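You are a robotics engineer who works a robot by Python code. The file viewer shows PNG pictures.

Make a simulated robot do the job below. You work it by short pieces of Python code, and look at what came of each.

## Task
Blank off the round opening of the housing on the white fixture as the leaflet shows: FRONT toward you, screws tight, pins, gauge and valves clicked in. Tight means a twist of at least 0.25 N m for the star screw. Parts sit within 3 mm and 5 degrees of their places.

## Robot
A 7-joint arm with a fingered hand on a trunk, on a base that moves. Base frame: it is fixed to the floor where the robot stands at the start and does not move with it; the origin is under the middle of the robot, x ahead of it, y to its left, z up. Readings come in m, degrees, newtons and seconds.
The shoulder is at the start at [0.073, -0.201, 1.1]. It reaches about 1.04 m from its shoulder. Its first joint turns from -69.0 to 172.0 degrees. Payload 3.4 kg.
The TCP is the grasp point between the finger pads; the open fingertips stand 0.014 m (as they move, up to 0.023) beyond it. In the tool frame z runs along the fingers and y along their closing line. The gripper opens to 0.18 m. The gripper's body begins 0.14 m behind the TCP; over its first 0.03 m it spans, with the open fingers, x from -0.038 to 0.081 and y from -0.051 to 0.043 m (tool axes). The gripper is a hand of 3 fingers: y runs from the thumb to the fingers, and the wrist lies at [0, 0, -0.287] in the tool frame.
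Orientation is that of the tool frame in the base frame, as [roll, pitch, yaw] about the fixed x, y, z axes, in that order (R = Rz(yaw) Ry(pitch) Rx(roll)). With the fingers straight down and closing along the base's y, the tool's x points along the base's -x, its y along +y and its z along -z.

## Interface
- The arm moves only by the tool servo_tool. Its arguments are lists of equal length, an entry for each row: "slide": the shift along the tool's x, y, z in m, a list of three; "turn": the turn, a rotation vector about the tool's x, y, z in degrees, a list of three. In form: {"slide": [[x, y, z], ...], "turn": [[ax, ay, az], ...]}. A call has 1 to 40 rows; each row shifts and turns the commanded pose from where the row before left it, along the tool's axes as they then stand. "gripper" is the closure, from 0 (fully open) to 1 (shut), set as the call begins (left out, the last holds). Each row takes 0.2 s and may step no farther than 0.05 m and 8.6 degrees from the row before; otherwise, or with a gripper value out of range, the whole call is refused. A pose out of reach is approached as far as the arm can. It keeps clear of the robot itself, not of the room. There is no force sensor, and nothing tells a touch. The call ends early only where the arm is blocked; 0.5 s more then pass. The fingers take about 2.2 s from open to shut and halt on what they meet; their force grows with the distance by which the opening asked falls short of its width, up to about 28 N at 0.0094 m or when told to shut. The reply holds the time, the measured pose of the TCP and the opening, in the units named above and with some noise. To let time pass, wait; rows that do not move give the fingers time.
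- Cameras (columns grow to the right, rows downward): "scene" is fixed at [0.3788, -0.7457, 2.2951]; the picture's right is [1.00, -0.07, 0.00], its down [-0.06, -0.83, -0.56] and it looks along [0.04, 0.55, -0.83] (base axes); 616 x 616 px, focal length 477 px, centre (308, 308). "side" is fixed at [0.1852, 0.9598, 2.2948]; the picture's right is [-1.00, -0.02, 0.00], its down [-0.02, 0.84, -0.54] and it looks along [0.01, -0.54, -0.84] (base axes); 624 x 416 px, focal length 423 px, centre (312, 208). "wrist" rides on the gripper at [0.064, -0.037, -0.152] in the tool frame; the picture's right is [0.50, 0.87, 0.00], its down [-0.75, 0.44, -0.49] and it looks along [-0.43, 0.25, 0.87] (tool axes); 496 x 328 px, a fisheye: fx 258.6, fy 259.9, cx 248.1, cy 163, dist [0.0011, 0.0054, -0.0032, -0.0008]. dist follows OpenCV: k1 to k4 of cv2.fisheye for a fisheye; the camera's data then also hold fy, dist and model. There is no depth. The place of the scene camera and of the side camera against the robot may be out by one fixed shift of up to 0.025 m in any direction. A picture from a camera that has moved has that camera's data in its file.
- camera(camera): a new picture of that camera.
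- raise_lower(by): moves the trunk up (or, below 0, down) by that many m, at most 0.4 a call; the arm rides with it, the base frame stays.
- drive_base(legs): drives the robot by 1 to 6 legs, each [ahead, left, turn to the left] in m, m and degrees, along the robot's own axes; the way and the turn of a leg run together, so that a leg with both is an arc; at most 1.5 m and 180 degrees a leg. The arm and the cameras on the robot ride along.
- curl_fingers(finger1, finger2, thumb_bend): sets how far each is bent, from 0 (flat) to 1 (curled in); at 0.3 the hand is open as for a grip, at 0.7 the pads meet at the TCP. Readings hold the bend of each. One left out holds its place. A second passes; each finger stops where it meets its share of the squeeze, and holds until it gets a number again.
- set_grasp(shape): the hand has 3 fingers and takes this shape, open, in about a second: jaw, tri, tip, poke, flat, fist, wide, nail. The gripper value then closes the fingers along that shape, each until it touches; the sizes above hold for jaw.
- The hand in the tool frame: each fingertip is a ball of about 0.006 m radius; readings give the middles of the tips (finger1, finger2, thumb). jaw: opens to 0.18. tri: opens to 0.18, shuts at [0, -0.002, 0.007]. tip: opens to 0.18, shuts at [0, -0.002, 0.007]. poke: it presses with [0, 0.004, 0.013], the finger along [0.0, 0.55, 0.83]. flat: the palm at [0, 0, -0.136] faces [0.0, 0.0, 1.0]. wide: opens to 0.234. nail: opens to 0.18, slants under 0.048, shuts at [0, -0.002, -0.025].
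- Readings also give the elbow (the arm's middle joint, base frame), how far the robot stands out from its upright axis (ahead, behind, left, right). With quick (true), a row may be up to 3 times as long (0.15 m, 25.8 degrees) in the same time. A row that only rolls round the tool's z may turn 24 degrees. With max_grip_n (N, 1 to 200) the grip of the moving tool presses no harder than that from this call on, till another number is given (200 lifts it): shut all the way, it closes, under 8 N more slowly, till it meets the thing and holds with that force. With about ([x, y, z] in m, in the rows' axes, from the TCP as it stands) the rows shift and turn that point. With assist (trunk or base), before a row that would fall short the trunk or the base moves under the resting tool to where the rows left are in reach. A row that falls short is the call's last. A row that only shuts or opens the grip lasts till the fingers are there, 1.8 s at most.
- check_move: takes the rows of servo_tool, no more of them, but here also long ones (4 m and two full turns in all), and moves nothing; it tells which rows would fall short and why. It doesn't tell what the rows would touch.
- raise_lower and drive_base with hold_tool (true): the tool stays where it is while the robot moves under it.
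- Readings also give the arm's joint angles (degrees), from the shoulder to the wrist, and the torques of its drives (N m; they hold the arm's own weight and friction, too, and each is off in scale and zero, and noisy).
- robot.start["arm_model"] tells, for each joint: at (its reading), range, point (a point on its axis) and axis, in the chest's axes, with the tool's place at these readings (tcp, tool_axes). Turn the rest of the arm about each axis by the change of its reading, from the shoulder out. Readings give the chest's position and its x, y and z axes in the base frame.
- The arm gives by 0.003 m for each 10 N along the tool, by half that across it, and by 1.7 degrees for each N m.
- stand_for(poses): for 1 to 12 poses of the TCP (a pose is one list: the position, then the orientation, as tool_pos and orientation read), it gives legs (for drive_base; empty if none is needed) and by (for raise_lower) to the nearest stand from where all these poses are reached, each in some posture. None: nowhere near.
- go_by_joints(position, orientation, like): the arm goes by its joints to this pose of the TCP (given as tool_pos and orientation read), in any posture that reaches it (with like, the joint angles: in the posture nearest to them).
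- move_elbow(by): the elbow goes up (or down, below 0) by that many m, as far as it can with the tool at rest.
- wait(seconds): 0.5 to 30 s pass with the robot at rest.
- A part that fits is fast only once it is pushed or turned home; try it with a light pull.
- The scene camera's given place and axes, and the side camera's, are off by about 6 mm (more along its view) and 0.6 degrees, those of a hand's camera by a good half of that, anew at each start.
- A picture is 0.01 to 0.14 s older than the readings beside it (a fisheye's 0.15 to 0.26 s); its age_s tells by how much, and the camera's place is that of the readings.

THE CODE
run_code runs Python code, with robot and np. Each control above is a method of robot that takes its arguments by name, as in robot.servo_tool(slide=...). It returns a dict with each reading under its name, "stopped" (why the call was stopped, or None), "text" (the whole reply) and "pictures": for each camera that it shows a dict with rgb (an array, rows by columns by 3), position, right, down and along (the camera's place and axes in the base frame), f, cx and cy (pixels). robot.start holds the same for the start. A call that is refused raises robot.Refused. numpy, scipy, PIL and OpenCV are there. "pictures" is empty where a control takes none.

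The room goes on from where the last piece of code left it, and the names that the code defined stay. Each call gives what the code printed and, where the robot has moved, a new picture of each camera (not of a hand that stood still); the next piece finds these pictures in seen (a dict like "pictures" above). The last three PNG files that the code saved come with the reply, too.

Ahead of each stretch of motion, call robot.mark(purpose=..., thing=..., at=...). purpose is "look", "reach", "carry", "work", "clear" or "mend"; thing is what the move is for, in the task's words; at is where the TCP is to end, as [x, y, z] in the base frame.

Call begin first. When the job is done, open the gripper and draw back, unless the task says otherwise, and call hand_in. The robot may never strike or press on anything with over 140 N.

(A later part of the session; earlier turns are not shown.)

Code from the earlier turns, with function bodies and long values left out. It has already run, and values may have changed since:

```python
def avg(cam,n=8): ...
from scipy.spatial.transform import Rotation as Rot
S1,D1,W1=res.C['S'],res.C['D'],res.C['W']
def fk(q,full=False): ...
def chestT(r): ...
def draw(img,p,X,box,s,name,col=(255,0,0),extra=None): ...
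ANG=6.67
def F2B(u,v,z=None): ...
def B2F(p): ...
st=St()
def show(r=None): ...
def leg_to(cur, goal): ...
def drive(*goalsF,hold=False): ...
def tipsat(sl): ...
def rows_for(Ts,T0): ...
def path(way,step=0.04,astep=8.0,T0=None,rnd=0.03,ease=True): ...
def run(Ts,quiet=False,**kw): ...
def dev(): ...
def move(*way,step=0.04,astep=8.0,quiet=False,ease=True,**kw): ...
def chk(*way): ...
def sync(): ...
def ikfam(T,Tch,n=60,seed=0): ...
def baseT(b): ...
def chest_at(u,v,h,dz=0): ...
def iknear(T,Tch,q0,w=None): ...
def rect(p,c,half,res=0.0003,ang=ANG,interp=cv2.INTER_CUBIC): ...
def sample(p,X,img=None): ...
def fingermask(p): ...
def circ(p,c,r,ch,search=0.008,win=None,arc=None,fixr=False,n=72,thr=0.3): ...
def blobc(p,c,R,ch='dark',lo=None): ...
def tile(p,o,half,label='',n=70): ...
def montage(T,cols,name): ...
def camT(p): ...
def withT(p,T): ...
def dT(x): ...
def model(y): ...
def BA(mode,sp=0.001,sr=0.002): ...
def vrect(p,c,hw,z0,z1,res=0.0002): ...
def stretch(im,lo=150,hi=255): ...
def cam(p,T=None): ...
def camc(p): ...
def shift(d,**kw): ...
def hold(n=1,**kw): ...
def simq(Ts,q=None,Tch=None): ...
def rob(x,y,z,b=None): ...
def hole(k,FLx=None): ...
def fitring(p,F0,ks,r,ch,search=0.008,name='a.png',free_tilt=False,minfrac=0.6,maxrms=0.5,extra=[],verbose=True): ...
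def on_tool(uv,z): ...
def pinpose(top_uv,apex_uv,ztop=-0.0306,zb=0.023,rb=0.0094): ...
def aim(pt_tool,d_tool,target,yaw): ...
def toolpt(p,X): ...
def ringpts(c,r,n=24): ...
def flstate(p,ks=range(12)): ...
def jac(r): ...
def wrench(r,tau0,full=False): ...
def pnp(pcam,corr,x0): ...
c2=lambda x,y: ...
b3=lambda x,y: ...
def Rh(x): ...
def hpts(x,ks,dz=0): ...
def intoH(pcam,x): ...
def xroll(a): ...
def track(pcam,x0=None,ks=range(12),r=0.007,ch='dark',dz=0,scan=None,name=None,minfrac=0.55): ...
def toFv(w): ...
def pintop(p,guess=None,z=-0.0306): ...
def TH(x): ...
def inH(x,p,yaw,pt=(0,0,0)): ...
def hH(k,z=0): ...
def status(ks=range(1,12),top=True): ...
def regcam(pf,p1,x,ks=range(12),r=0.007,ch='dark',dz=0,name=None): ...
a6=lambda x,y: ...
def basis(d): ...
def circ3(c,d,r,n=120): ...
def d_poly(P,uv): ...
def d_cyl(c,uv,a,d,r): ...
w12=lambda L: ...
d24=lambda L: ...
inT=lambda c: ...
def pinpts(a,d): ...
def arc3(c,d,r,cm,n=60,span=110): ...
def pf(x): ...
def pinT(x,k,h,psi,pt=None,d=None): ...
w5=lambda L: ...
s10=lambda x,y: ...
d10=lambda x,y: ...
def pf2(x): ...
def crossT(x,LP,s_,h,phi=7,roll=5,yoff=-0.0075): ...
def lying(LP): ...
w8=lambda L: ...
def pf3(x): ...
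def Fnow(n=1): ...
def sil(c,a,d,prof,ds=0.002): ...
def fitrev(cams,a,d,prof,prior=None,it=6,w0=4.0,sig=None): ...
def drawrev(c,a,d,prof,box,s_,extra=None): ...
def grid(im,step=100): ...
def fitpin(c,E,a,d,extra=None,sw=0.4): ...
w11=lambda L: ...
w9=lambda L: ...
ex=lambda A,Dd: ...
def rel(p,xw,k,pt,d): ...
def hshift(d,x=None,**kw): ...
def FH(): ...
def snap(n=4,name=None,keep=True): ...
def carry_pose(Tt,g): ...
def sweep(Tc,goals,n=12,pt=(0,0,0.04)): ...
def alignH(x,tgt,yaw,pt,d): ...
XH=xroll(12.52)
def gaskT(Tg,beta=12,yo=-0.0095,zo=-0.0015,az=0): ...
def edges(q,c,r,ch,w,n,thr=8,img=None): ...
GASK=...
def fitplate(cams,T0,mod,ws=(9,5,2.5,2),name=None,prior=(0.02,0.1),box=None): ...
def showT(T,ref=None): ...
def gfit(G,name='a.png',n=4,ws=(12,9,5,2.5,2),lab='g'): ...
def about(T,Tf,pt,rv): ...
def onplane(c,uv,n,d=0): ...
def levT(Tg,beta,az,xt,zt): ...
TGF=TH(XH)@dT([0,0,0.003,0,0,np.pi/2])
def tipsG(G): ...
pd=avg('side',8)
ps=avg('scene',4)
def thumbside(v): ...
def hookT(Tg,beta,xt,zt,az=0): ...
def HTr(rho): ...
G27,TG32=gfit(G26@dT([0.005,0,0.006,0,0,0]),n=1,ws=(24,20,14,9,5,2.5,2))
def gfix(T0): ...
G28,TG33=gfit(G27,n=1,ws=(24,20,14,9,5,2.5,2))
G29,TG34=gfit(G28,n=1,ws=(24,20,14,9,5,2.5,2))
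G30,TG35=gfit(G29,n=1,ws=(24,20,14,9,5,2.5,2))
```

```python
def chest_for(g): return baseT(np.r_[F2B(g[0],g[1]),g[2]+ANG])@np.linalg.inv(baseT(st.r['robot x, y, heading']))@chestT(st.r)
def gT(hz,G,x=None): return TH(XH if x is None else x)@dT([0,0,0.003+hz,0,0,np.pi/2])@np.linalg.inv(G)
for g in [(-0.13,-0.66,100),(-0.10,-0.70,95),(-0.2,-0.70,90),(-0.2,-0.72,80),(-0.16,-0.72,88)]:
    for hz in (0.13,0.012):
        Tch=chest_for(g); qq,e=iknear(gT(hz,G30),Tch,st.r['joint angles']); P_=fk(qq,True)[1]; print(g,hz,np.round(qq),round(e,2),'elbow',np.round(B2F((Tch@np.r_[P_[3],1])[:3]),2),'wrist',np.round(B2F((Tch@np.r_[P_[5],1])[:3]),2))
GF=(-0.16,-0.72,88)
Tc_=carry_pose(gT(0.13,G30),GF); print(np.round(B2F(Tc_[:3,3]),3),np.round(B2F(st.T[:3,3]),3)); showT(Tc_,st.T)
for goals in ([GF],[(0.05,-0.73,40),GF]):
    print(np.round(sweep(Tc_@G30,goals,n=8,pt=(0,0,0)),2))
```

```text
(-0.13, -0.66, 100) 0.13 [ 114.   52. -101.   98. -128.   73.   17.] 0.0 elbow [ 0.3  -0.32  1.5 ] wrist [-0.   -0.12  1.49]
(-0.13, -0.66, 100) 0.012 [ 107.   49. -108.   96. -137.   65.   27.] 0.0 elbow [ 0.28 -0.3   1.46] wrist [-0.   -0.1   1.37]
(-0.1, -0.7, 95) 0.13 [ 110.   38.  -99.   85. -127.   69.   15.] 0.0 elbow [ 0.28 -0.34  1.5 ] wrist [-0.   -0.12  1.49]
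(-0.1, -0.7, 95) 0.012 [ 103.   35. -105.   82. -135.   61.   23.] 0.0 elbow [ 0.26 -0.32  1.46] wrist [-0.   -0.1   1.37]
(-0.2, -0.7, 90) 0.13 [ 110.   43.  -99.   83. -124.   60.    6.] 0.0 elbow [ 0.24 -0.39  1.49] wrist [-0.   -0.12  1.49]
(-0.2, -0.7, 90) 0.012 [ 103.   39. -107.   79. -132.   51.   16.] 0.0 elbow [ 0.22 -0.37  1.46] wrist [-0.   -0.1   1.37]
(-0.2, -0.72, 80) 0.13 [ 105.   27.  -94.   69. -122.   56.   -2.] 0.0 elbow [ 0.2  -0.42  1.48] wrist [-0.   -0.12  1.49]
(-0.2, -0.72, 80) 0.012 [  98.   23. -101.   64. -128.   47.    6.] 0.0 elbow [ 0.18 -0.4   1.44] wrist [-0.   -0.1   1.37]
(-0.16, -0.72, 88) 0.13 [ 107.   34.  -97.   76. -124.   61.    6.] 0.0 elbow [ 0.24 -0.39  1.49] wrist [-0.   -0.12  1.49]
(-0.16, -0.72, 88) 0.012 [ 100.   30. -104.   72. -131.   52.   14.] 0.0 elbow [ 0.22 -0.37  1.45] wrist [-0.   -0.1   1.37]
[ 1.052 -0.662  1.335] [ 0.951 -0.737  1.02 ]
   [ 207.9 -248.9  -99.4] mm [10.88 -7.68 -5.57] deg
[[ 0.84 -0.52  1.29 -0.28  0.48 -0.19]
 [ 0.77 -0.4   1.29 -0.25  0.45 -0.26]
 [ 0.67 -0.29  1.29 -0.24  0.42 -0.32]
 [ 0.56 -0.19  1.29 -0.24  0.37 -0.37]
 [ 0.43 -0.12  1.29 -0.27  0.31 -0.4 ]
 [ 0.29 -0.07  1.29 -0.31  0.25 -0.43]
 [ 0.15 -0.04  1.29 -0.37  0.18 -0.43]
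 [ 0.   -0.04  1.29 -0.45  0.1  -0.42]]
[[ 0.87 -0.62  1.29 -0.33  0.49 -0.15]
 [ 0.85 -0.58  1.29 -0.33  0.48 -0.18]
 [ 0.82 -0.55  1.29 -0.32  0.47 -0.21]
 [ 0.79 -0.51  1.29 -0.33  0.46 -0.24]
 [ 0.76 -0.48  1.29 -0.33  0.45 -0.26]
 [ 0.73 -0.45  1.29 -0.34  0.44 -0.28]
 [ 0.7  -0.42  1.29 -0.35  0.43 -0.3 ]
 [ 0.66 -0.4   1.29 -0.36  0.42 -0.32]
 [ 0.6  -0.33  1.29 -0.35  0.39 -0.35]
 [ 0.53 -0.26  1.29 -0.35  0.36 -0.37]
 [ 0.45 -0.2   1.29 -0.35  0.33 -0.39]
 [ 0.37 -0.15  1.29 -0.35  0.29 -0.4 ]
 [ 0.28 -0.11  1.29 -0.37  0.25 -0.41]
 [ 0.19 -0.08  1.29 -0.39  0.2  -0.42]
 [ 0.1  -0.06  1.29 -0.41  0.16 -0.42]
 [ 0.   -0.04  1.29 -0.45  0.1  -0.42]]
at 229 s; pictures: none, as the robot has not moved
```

```python
Tm_=st.T.copy(); Tm_[2,3]+=0.10
t=chk(Tm_,Tc_)
if 'every row' in t:
    robot.mark(purpose='carry',thing='gasket',at=list(map(float,gT(0.012,G30)[:3,3])))
    move(Tm_,Tc_,step=0.028,astep=3)
    print(st.r['shape'],st.r['bend'],st.r['fingertips'])
    G31,TG36=gfit(G30,n=1,ws=(14,9,5,2.5,2)); tipsG(G31)
```

```text
every row is in reach
fingertips at the last pose, as now bent (base frame): [[1.061, 0.198, 1.335], [1.056, 0.2, 1.321], [1.059, 0.204, 1.335]]
t 233.4 pos [1.0575, 0.1991, 1.3327] ori [-137.2, -43.4, -45.2] w 0.0136 q [110.8, 32.8, -102.0, 76.4, -122.0, 59.1, 8.1] base [0.2015, 0.1344, 15.7] stop None
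  meas-cmd mm [ 1.02 -1.73 -1.99  0.23 -0.   -0.07]
jaw [0.71, 0.68, 0.68] [[0.0038, 0.0004, 0.0033], [-0.0084, 0.007, 0.0072], [-0.0001, -0.0042, 0.0033]]
  plate: n [201] med px 0.33
in hand vs before   [-0.5 -5.   2.6] mm [-1.88  1.3   1.98] deg
vs rest   [114.6  22.7 373.6] mm [ -1.02 -11.37  12.27] deg
[array([ 0.1656, -0.0369,  0.0052]), array([ 0.1594, -0.0339, -0.0074]), array([ 0.1665, -0.0309,  0.0049])] [0.71, 0.68, 0.68]
  r 169.7 az -12.6 z 5.2;  r 163.0 az -12.0 z -7.4;  r 169.3 az -10.5 z 4.9; lean 46.3
at 233 s; pictures: scene, wrist, side, a.png
```

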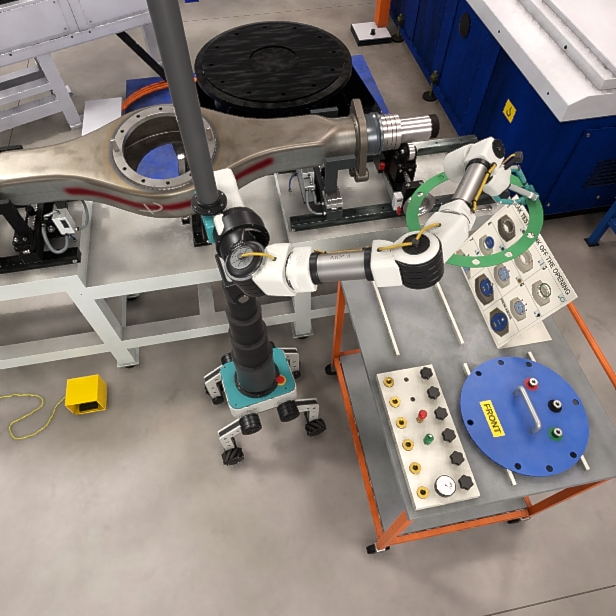

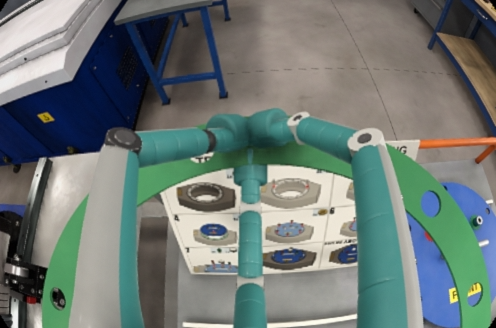

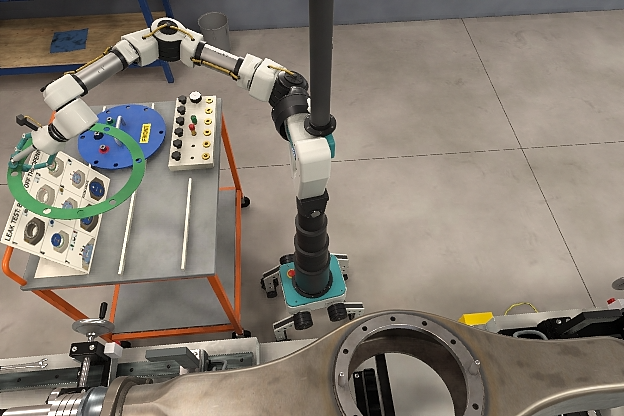

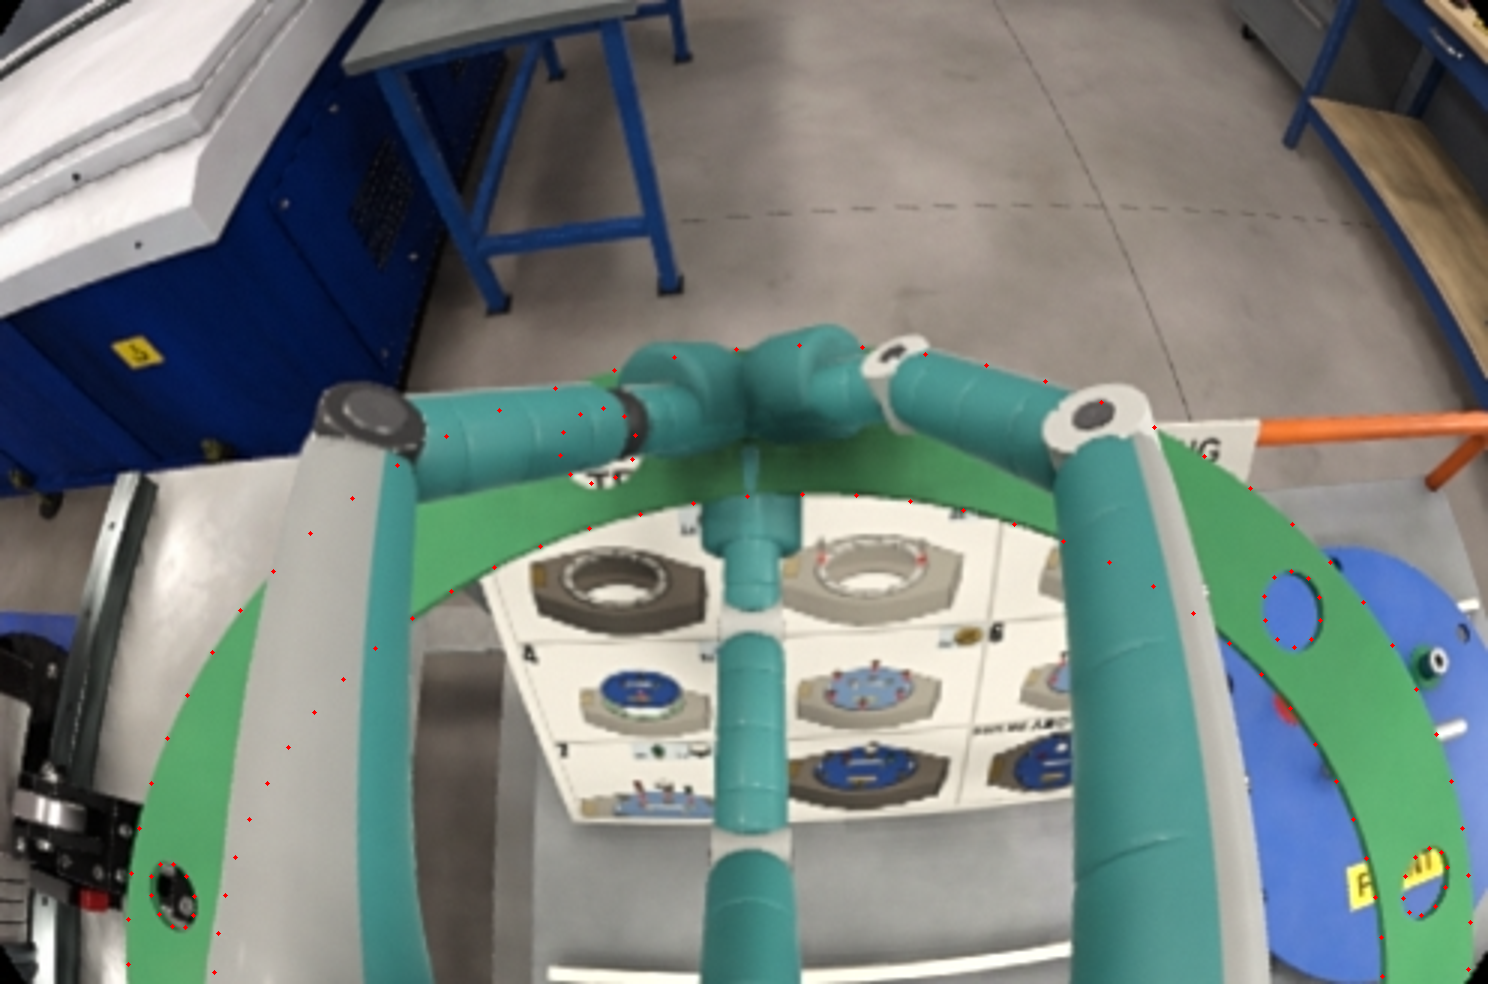

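```python
robot.mark(purpose='carry',thing='gasket',at=list(map(float,gT(0.012,G31)[:3,3])))
drive((0.05,-0.73,40),GF); print(sync()); show()
print(st.r['shape'],st.r['bend'],st.r['fingertips'])
G32,TG37=gfit(G31,n=1,ws=(24,20,14,9,5,2.5,2)); tipsG(G32)
showT(TG37,TGF)
```

```text
base F [-0.1555 -0.7244] 89.03 None
[ 2.61  0.52 -0.72 -0.15  0.21 -0.05]
t 237.7 pos [-0.0478, 0.8553, 1.3318] ori [-137.3, -43.3, 34.8] w 0.0136 q [110.8, 33.2, -102.1, 76.6, -122.0, 59.0, 7.9] base [-0.1352, -0.0018, 95.7] stop None
jaw [0.71, 0.68, 0.68] [[0.0038, 0.0004, 0.0033], [-0.0084, 0.007, 0.0072], [-0.0001, -0.0042, 0.0033]]
  plate: n [203] med px 0.23
in hand vs before   [ 0.  -1.8 -0.3] mm [-1.01 -0.11  0.56] deg
vs rest   [-767.1  651.1  370.2] mm [  6.59 -10.98  92.35] deg
[array([ 0.1653, -0.0368,  0.0046]), array([ 0.1591, -0.0335, -0.008 ]), array([ 0.1662, -0.0308,  0.0043])] [0.71, 0.68, 0.68]
  r 169.3 az -12.6 z 4.6;  r 162.6 az -11.9 z -8.0;  r 169.0 az -10.5 z 4.3; lean 46.0
   [  0.6  -0.5 130.2] mm [-2.43  1.2   3.37] deg
at 238 s; pictures: scene, wrist, side, a.png
```

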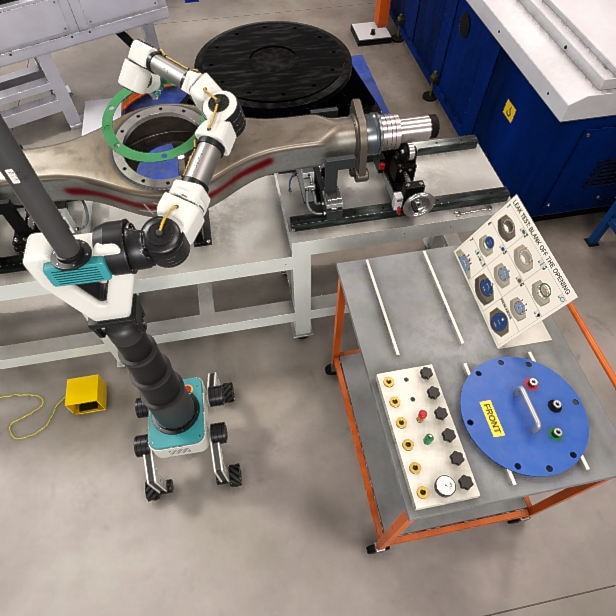

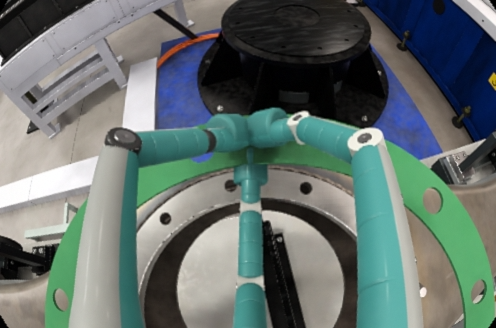

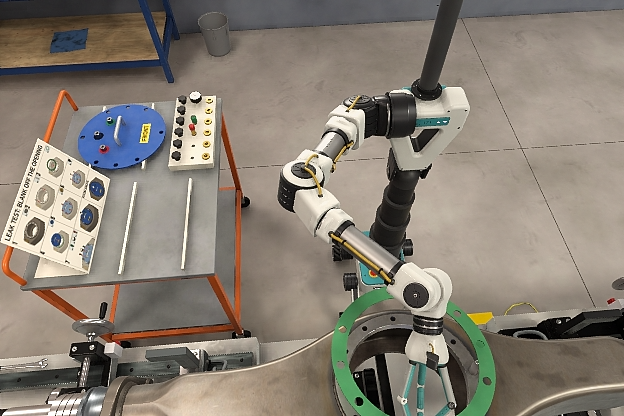

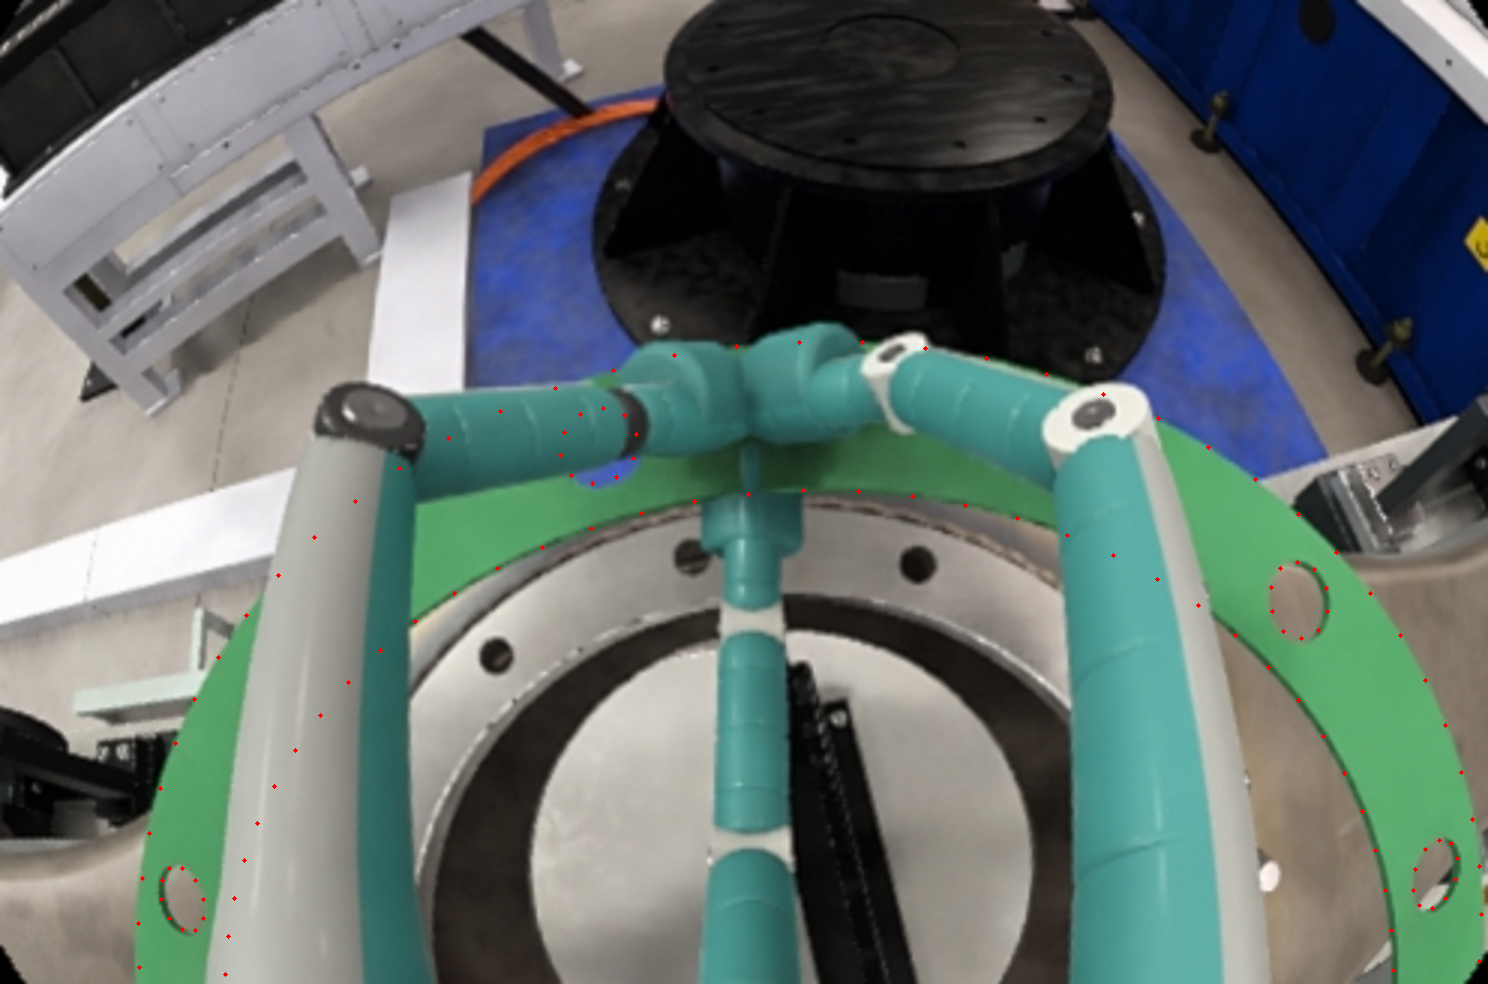

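```python
SH=regcam(ps,S1,XH); DH=regcam(pd,D1,XH)
def fixcams(n=6): return [withT(avg('scene',n),camT(SH)),withT(avg('side',n),camT(DH))]
def pinrel(Tg,x):
    D=np.linalg.inv(TH(x))@Tg; out=[]
    for y_,k in ((-0.168,0),(0.168,6)): out.append(np.round(((D@[0,y_,0,1])[:3]-hH(k))*1000,1))
    print('  right hole - pin',out[0],'left hole - pin',out[1],'rot',np.round(Rot.from_matrix((D@dT([0,0,0,0,0,-np.pi/2]))[:3,:3]).as_rotvec(degrees=True),2))
fc=fixcams(); TGx=fitplate(fc,TG37,GASK,ws=(14,9,5,2.5,2,2)); pinrel(TGx,XH)
p=snap(4,'gasket over flange'); TGw=fitplate([cam(p)],TG37,GASK,ws=(5,2.5,2))
xw=track(cam(p),x0=XH,ks=[2,3,4],minfrac=0.45)
if xw is not None: pinrel(TGw,xw)
pinrel(TGw,XH)
P=np.vstack([circ3(np.array(cc,float),np.array([0,0,1.]),r,max(n//4,8)) for cc,r,sg,n in GASK['circles']])
PT=np.array([(TH(XH)@np.r_[hH(k,0.054),1])[:3] for k in (0,6)])
for c,nm,box in ((fc[0],'b.png',(90,75,230,195)),(fc[1],'c.png',(320,280,510,416))):
    im=draw(c['rgb'],c,np.vstack([P@TGx[:3,:3].T+TGx[:3,3],PT,hpts(XH,range(12))]),box,7,nm)
x_=XH if xw is None else xw
im=draw(p['rgb'],cam(p),np.vstack([hpts(x_,range(12)),hpts(x_,[0,6],0.054),circ3(x_[:3],Rh(x_)[:,2],0.150,90)]),(0,100,496,328),3,'a.png')
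```

```text
regcam [3, 4, 5, 7, 8, 9] rms px 0.03
regcam [5, 7, 8, 9, 10, 11] rms px 0.03
  plate: n [177, 219] med px 0.15
  right hole - pin [  7.7  14.9 137.8] left hole - pin [  8.9 -10.6 126.3] rot [-1.9  -2.04  4.31]
  plate: n [205] med px 0.23
  housing d mm [ -0.1 -20.    1.2] roll,pitch,yaw [11.15  0.04 -0.13] holes [2, 3, 4] rms 0.01
  right hole - pin [  2.4   9.6 136.9] left hole - pin [  3.4 -10.7 122.4] rot [ 0.2  -2.47  3.48]
  right hole - pin [  0.1  10.5 140.1] left hole - pin [  1.   -9.4 126.2] rot [-1.18 -2.41  3.37]
at 238 s; pictures: b.png, c.png, a.png
```

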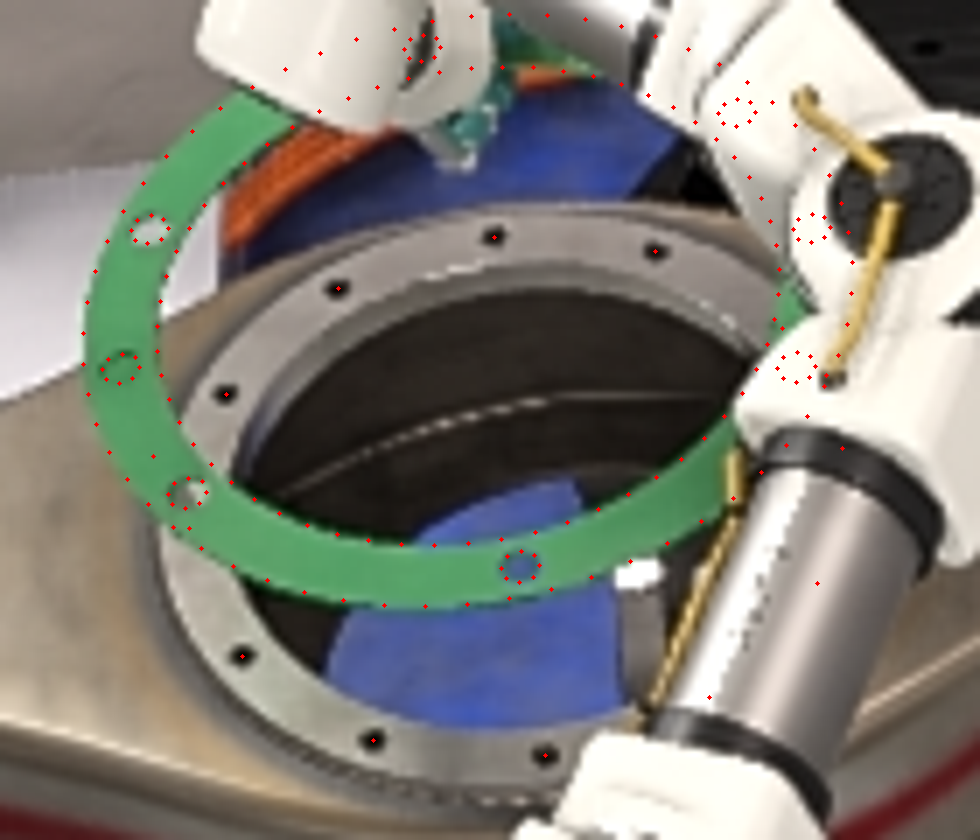

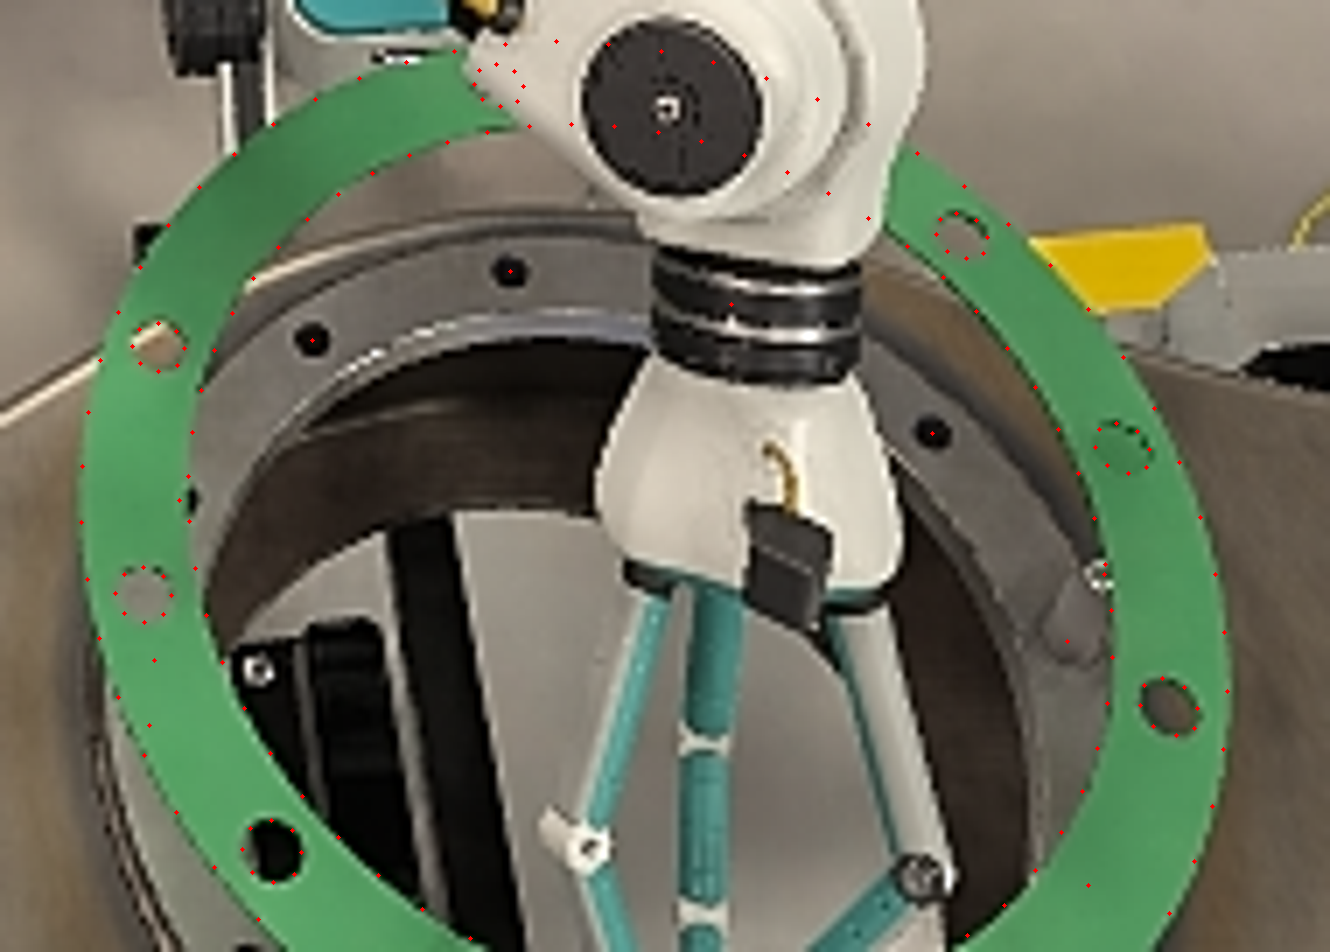

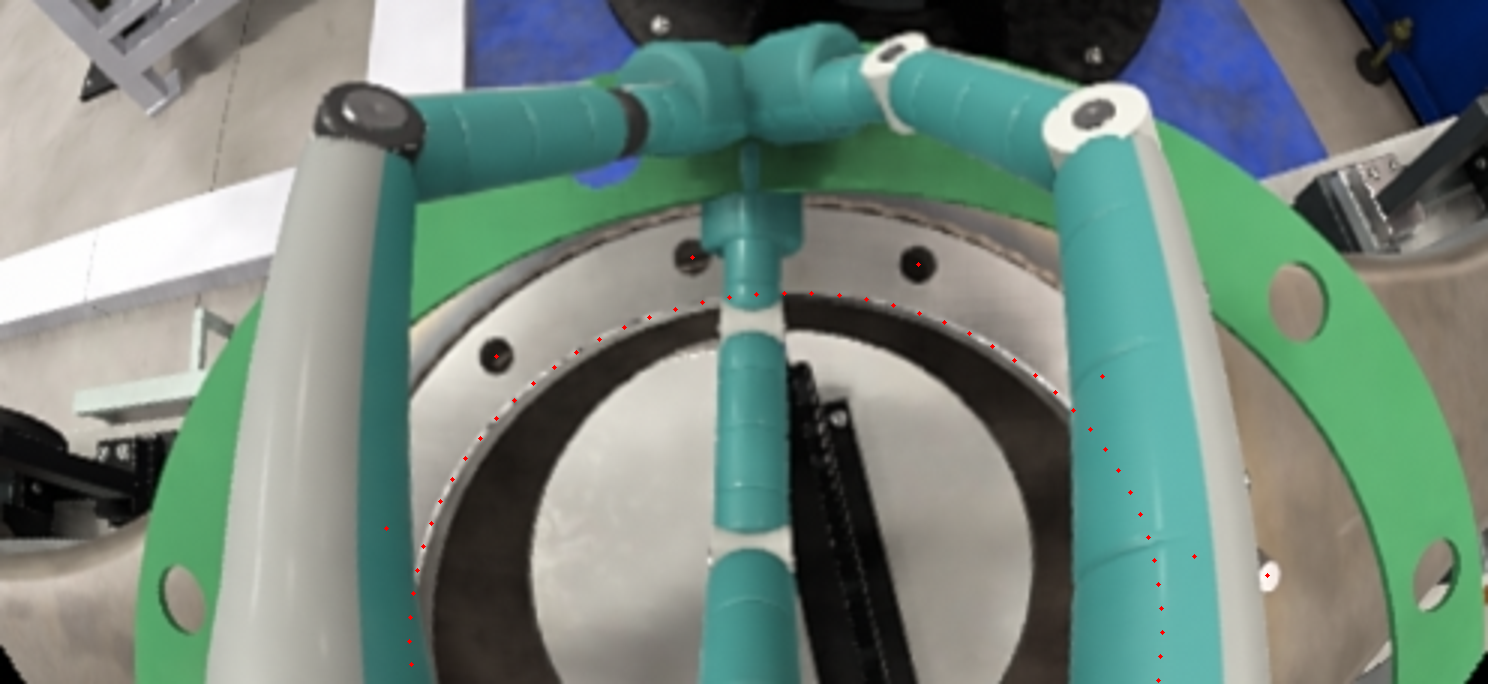

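```python
def meanT(Ts,w=None):
    T=np.eye(4); T[:3,3]=np.average([t[:3,3] for t in Ts],0,w); T[:3,:3]=Rot.from_matrix([t[:3,:3] for t in Ts]).mean(w).as_matrix(); return T
TGw2=TH(XH)@np.linalg.inv(TH(xw))@TGw
Te=meanT([TGx,TGw2,TGw],[2,1,1])
def gGoal(hz): return TH(XH)@dT([0,0,0.003+hz,0,0,np.pi/2])
T1=gGoal(0.072)@np.linalg.inv(Te)@st.T; chk(T1)
move(T1,step=0.018,astep=1.5)
def gmeas(Tguess,name=True):
    global TGx,TGw,xw,fc
    fc=fixcams(); TGx=fitplate(fc,Tguess,GASK,ws=(14,9,5,2.5,2,2)); pinrel(TGx,XH)
    p=snap(4,'gasket over flange'); TGw=fitplate([cam(p)],Tguess,GASK,ws=(14,9,5,2.5,2)); pinrel(TGw,XH)
    xw=track(cam(p),x0=XH,ks=[2,3,4],minfrac=0.45)
    if xw is not None: pinrel(TGw,xw)
    P=np.vstack([circ3(np.array(cc,float),np.array([0,0,1.]),r,max(n//4,8)) for cc,r,sg,n in GASK['circles']])
    PT=hpts(XH,[0,6],0.054)
    for c,nm,box in ((fc[0],'b.png',(90,75,230,195)),(fc[1],'c.png',(320,280,510,416))):
        im=draw(c['rgb'],c,np.vstack([P@TGx[:3,:3].T+TGx[:3,3],PT,hpts(XH,range(12))]),box,7,nm)
    x_=XH if xw is None else xw
    im=draw(p['rgb'],cam(p),np.vstack([hpts(x_,range(12)),hpts(x_,[0,6],0.054),circ3(x_[:3],Rh(x_)[:,2],0.150,90)]),(0,100,496,328),3,'a.png')
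gmeas(gGoal(0.072))
```

```text
every row is in reach
fingertips at the last pose, as now bent (base frame): [[-0.042, 0.868, 1.279], [-0.046, 0.865, 1.265], [-0.048, 0.869, 1.279]]
t 239.2 pos [-0.0453, 0.8665, 1.2786] ori [-134.1, -41.1, 29.5] w 0.0131 q [106.0, 32.5, -102.6, 76.6, -128.4, 57.4, 17.1] base [-0.1356, -0.0018, 95.7] stop None
  meas-cmd mm [ 0.08  2.08 -0.25 -0.13  0.2   0.11]
  plate: n [169, 205] med px 0.15
  right hole - pin [ 1.4  3.8 75.4] left hole - pin [ 1.5 -1.3 77. ] rot [-1.03  0.27  0.87]
  plate: n [196] med px 0.21
  right hole - pin [ 0.4  2.1 78. ] left hole - pin [ 0.4 -4.1 74.6] rot [ 0.02 -0.58  1.07]
  housing d mm [  0.9 -19.5  -3.3] roll,pitch,yaw [12.96  0.16 -0.14] holes [2, 3, 4] rms 0.06
  right hole - pin [ 1.5  5.8 79.3] left hole - pin [ 1.6 -1.4 75.1] rot [-0.41 -0.72  1.23]
at 239 s; pictures: scene, wrist, side, b.png, c.png, a.png
```

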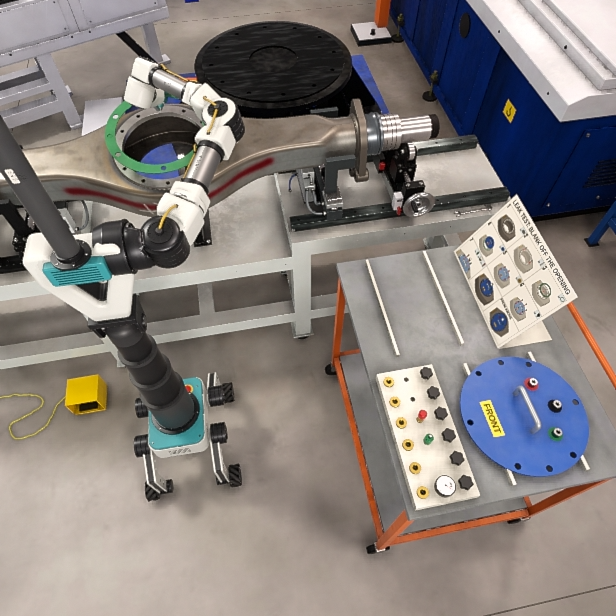

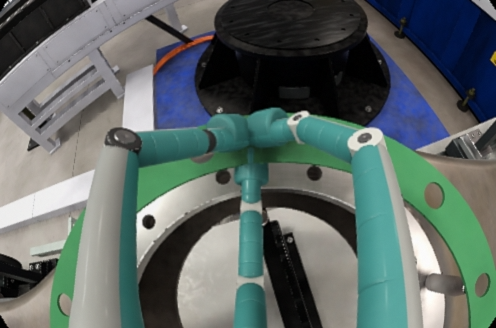

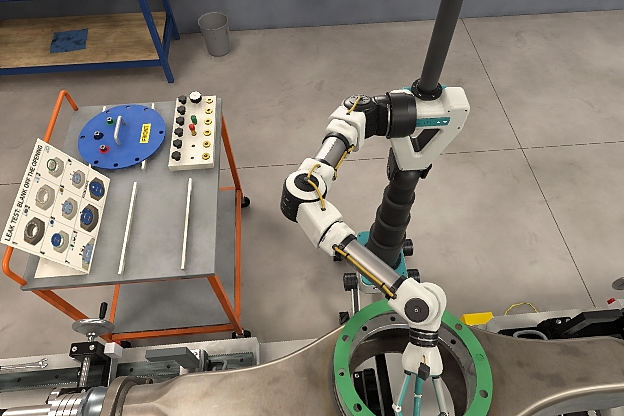

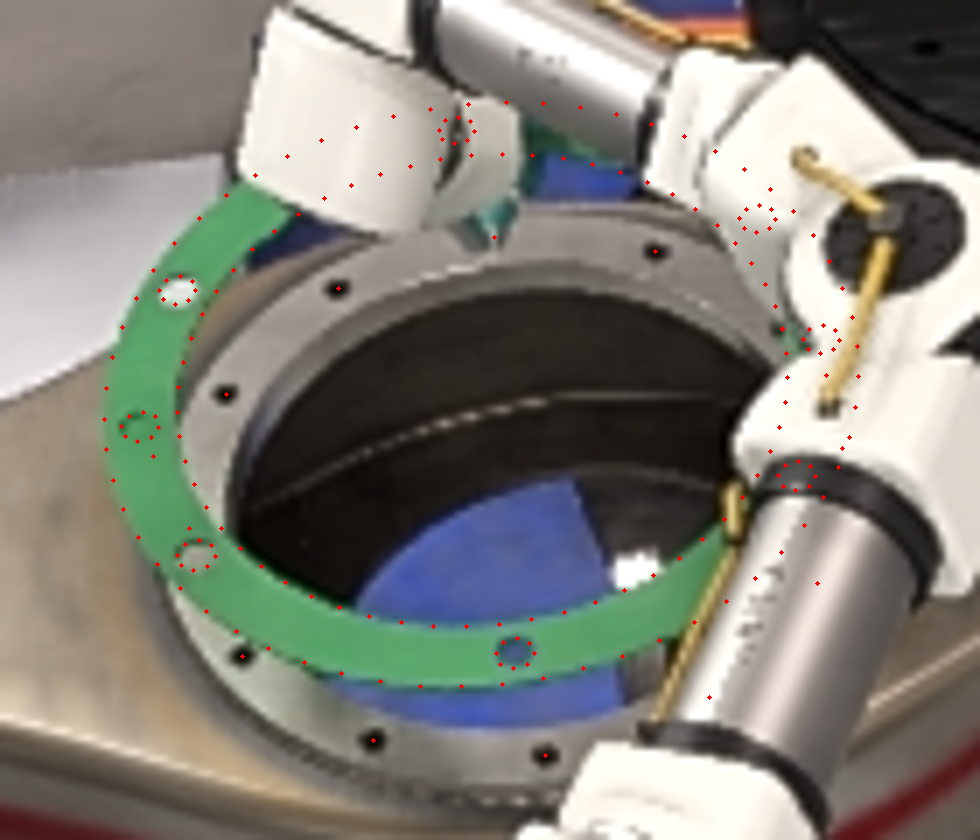

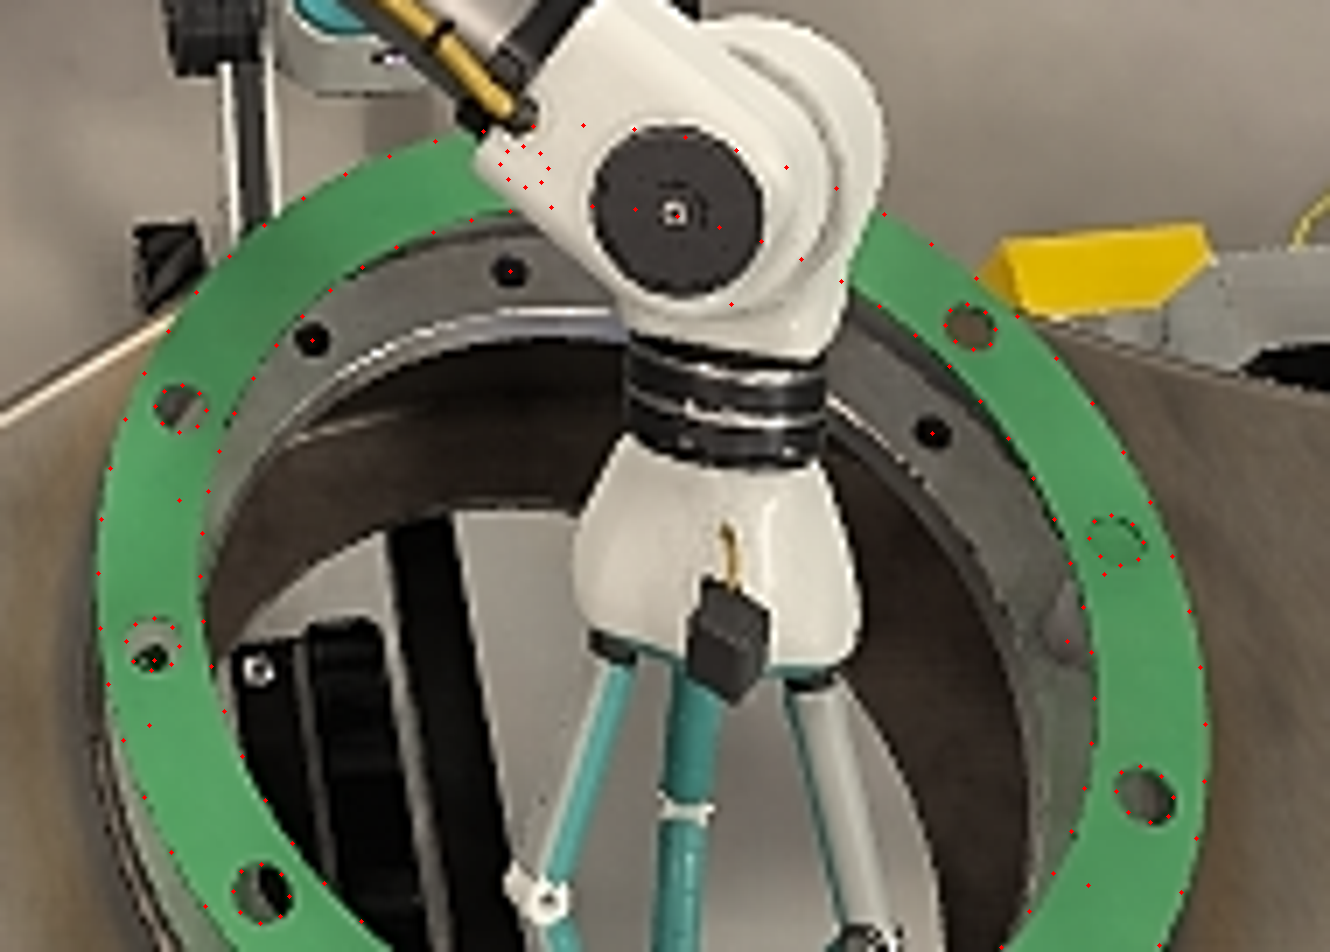

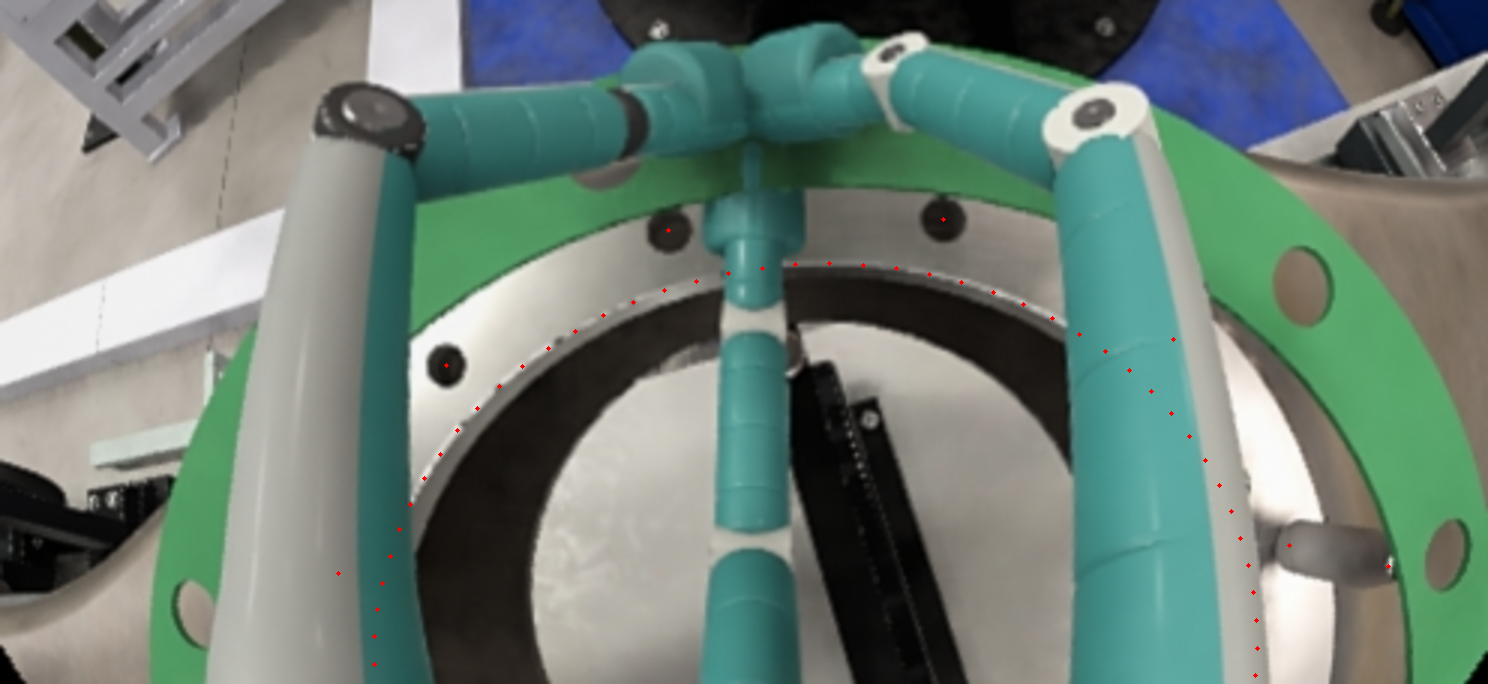

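```python
tau0=np.array(st.r['joint torques'])
TGw2=TH(XH)@np.linalg.inv(TH(xw))@TGw
Te=meanT([TGx,TGw2,TGw],[2,1.5,0.5]); Gc=np.linalg.inv(st.T)@Te
yawc=dT([0,0,0,0,0,np.radians(-0.2)])
move(gGoal(0.064)@yawc@np.linalg.inv(Gc),gGoal(0.041)@yawc@np.linalg.inv(Gc),step=0.007,astep=0.7,ease=False)
print(np.round(FH(),1))
gmeas(gGoal(0.041))
```

```text
t 240.9 pos [-0.0447, 0.8701, 1.2474] ori [-133.2, -40.9, 27.8] w 0.0131 q [103.4, 32.0, -103.0, 76.4, -132.1, 56.7, 21.1] base [-0.1356, -0.0018, 95.7] stop None
  meas-cmd mm [-0.83  0.78 -0.91 -0.24  0.16  0.15]
[-0.5 -0.5  0.7]
  plate: n [167, 208] med px 0.15
  right hole - pin [ 0.9 -1.3 46.5] left hole - pin [ 0.9 -0.1 44.9] rot [-0.83 -0.27 -0.2 ]
  plate: n [184] med px 0.27
  right hole - pin [-1.  -2.4 49.6] left hole - pin [-0.9 -2.2 43.1] rot [-0.36 -1.11 -0.05]
track: too few 0
at 241 s; pictures: scene, wrist, side, b.png, c.png, a.png
```

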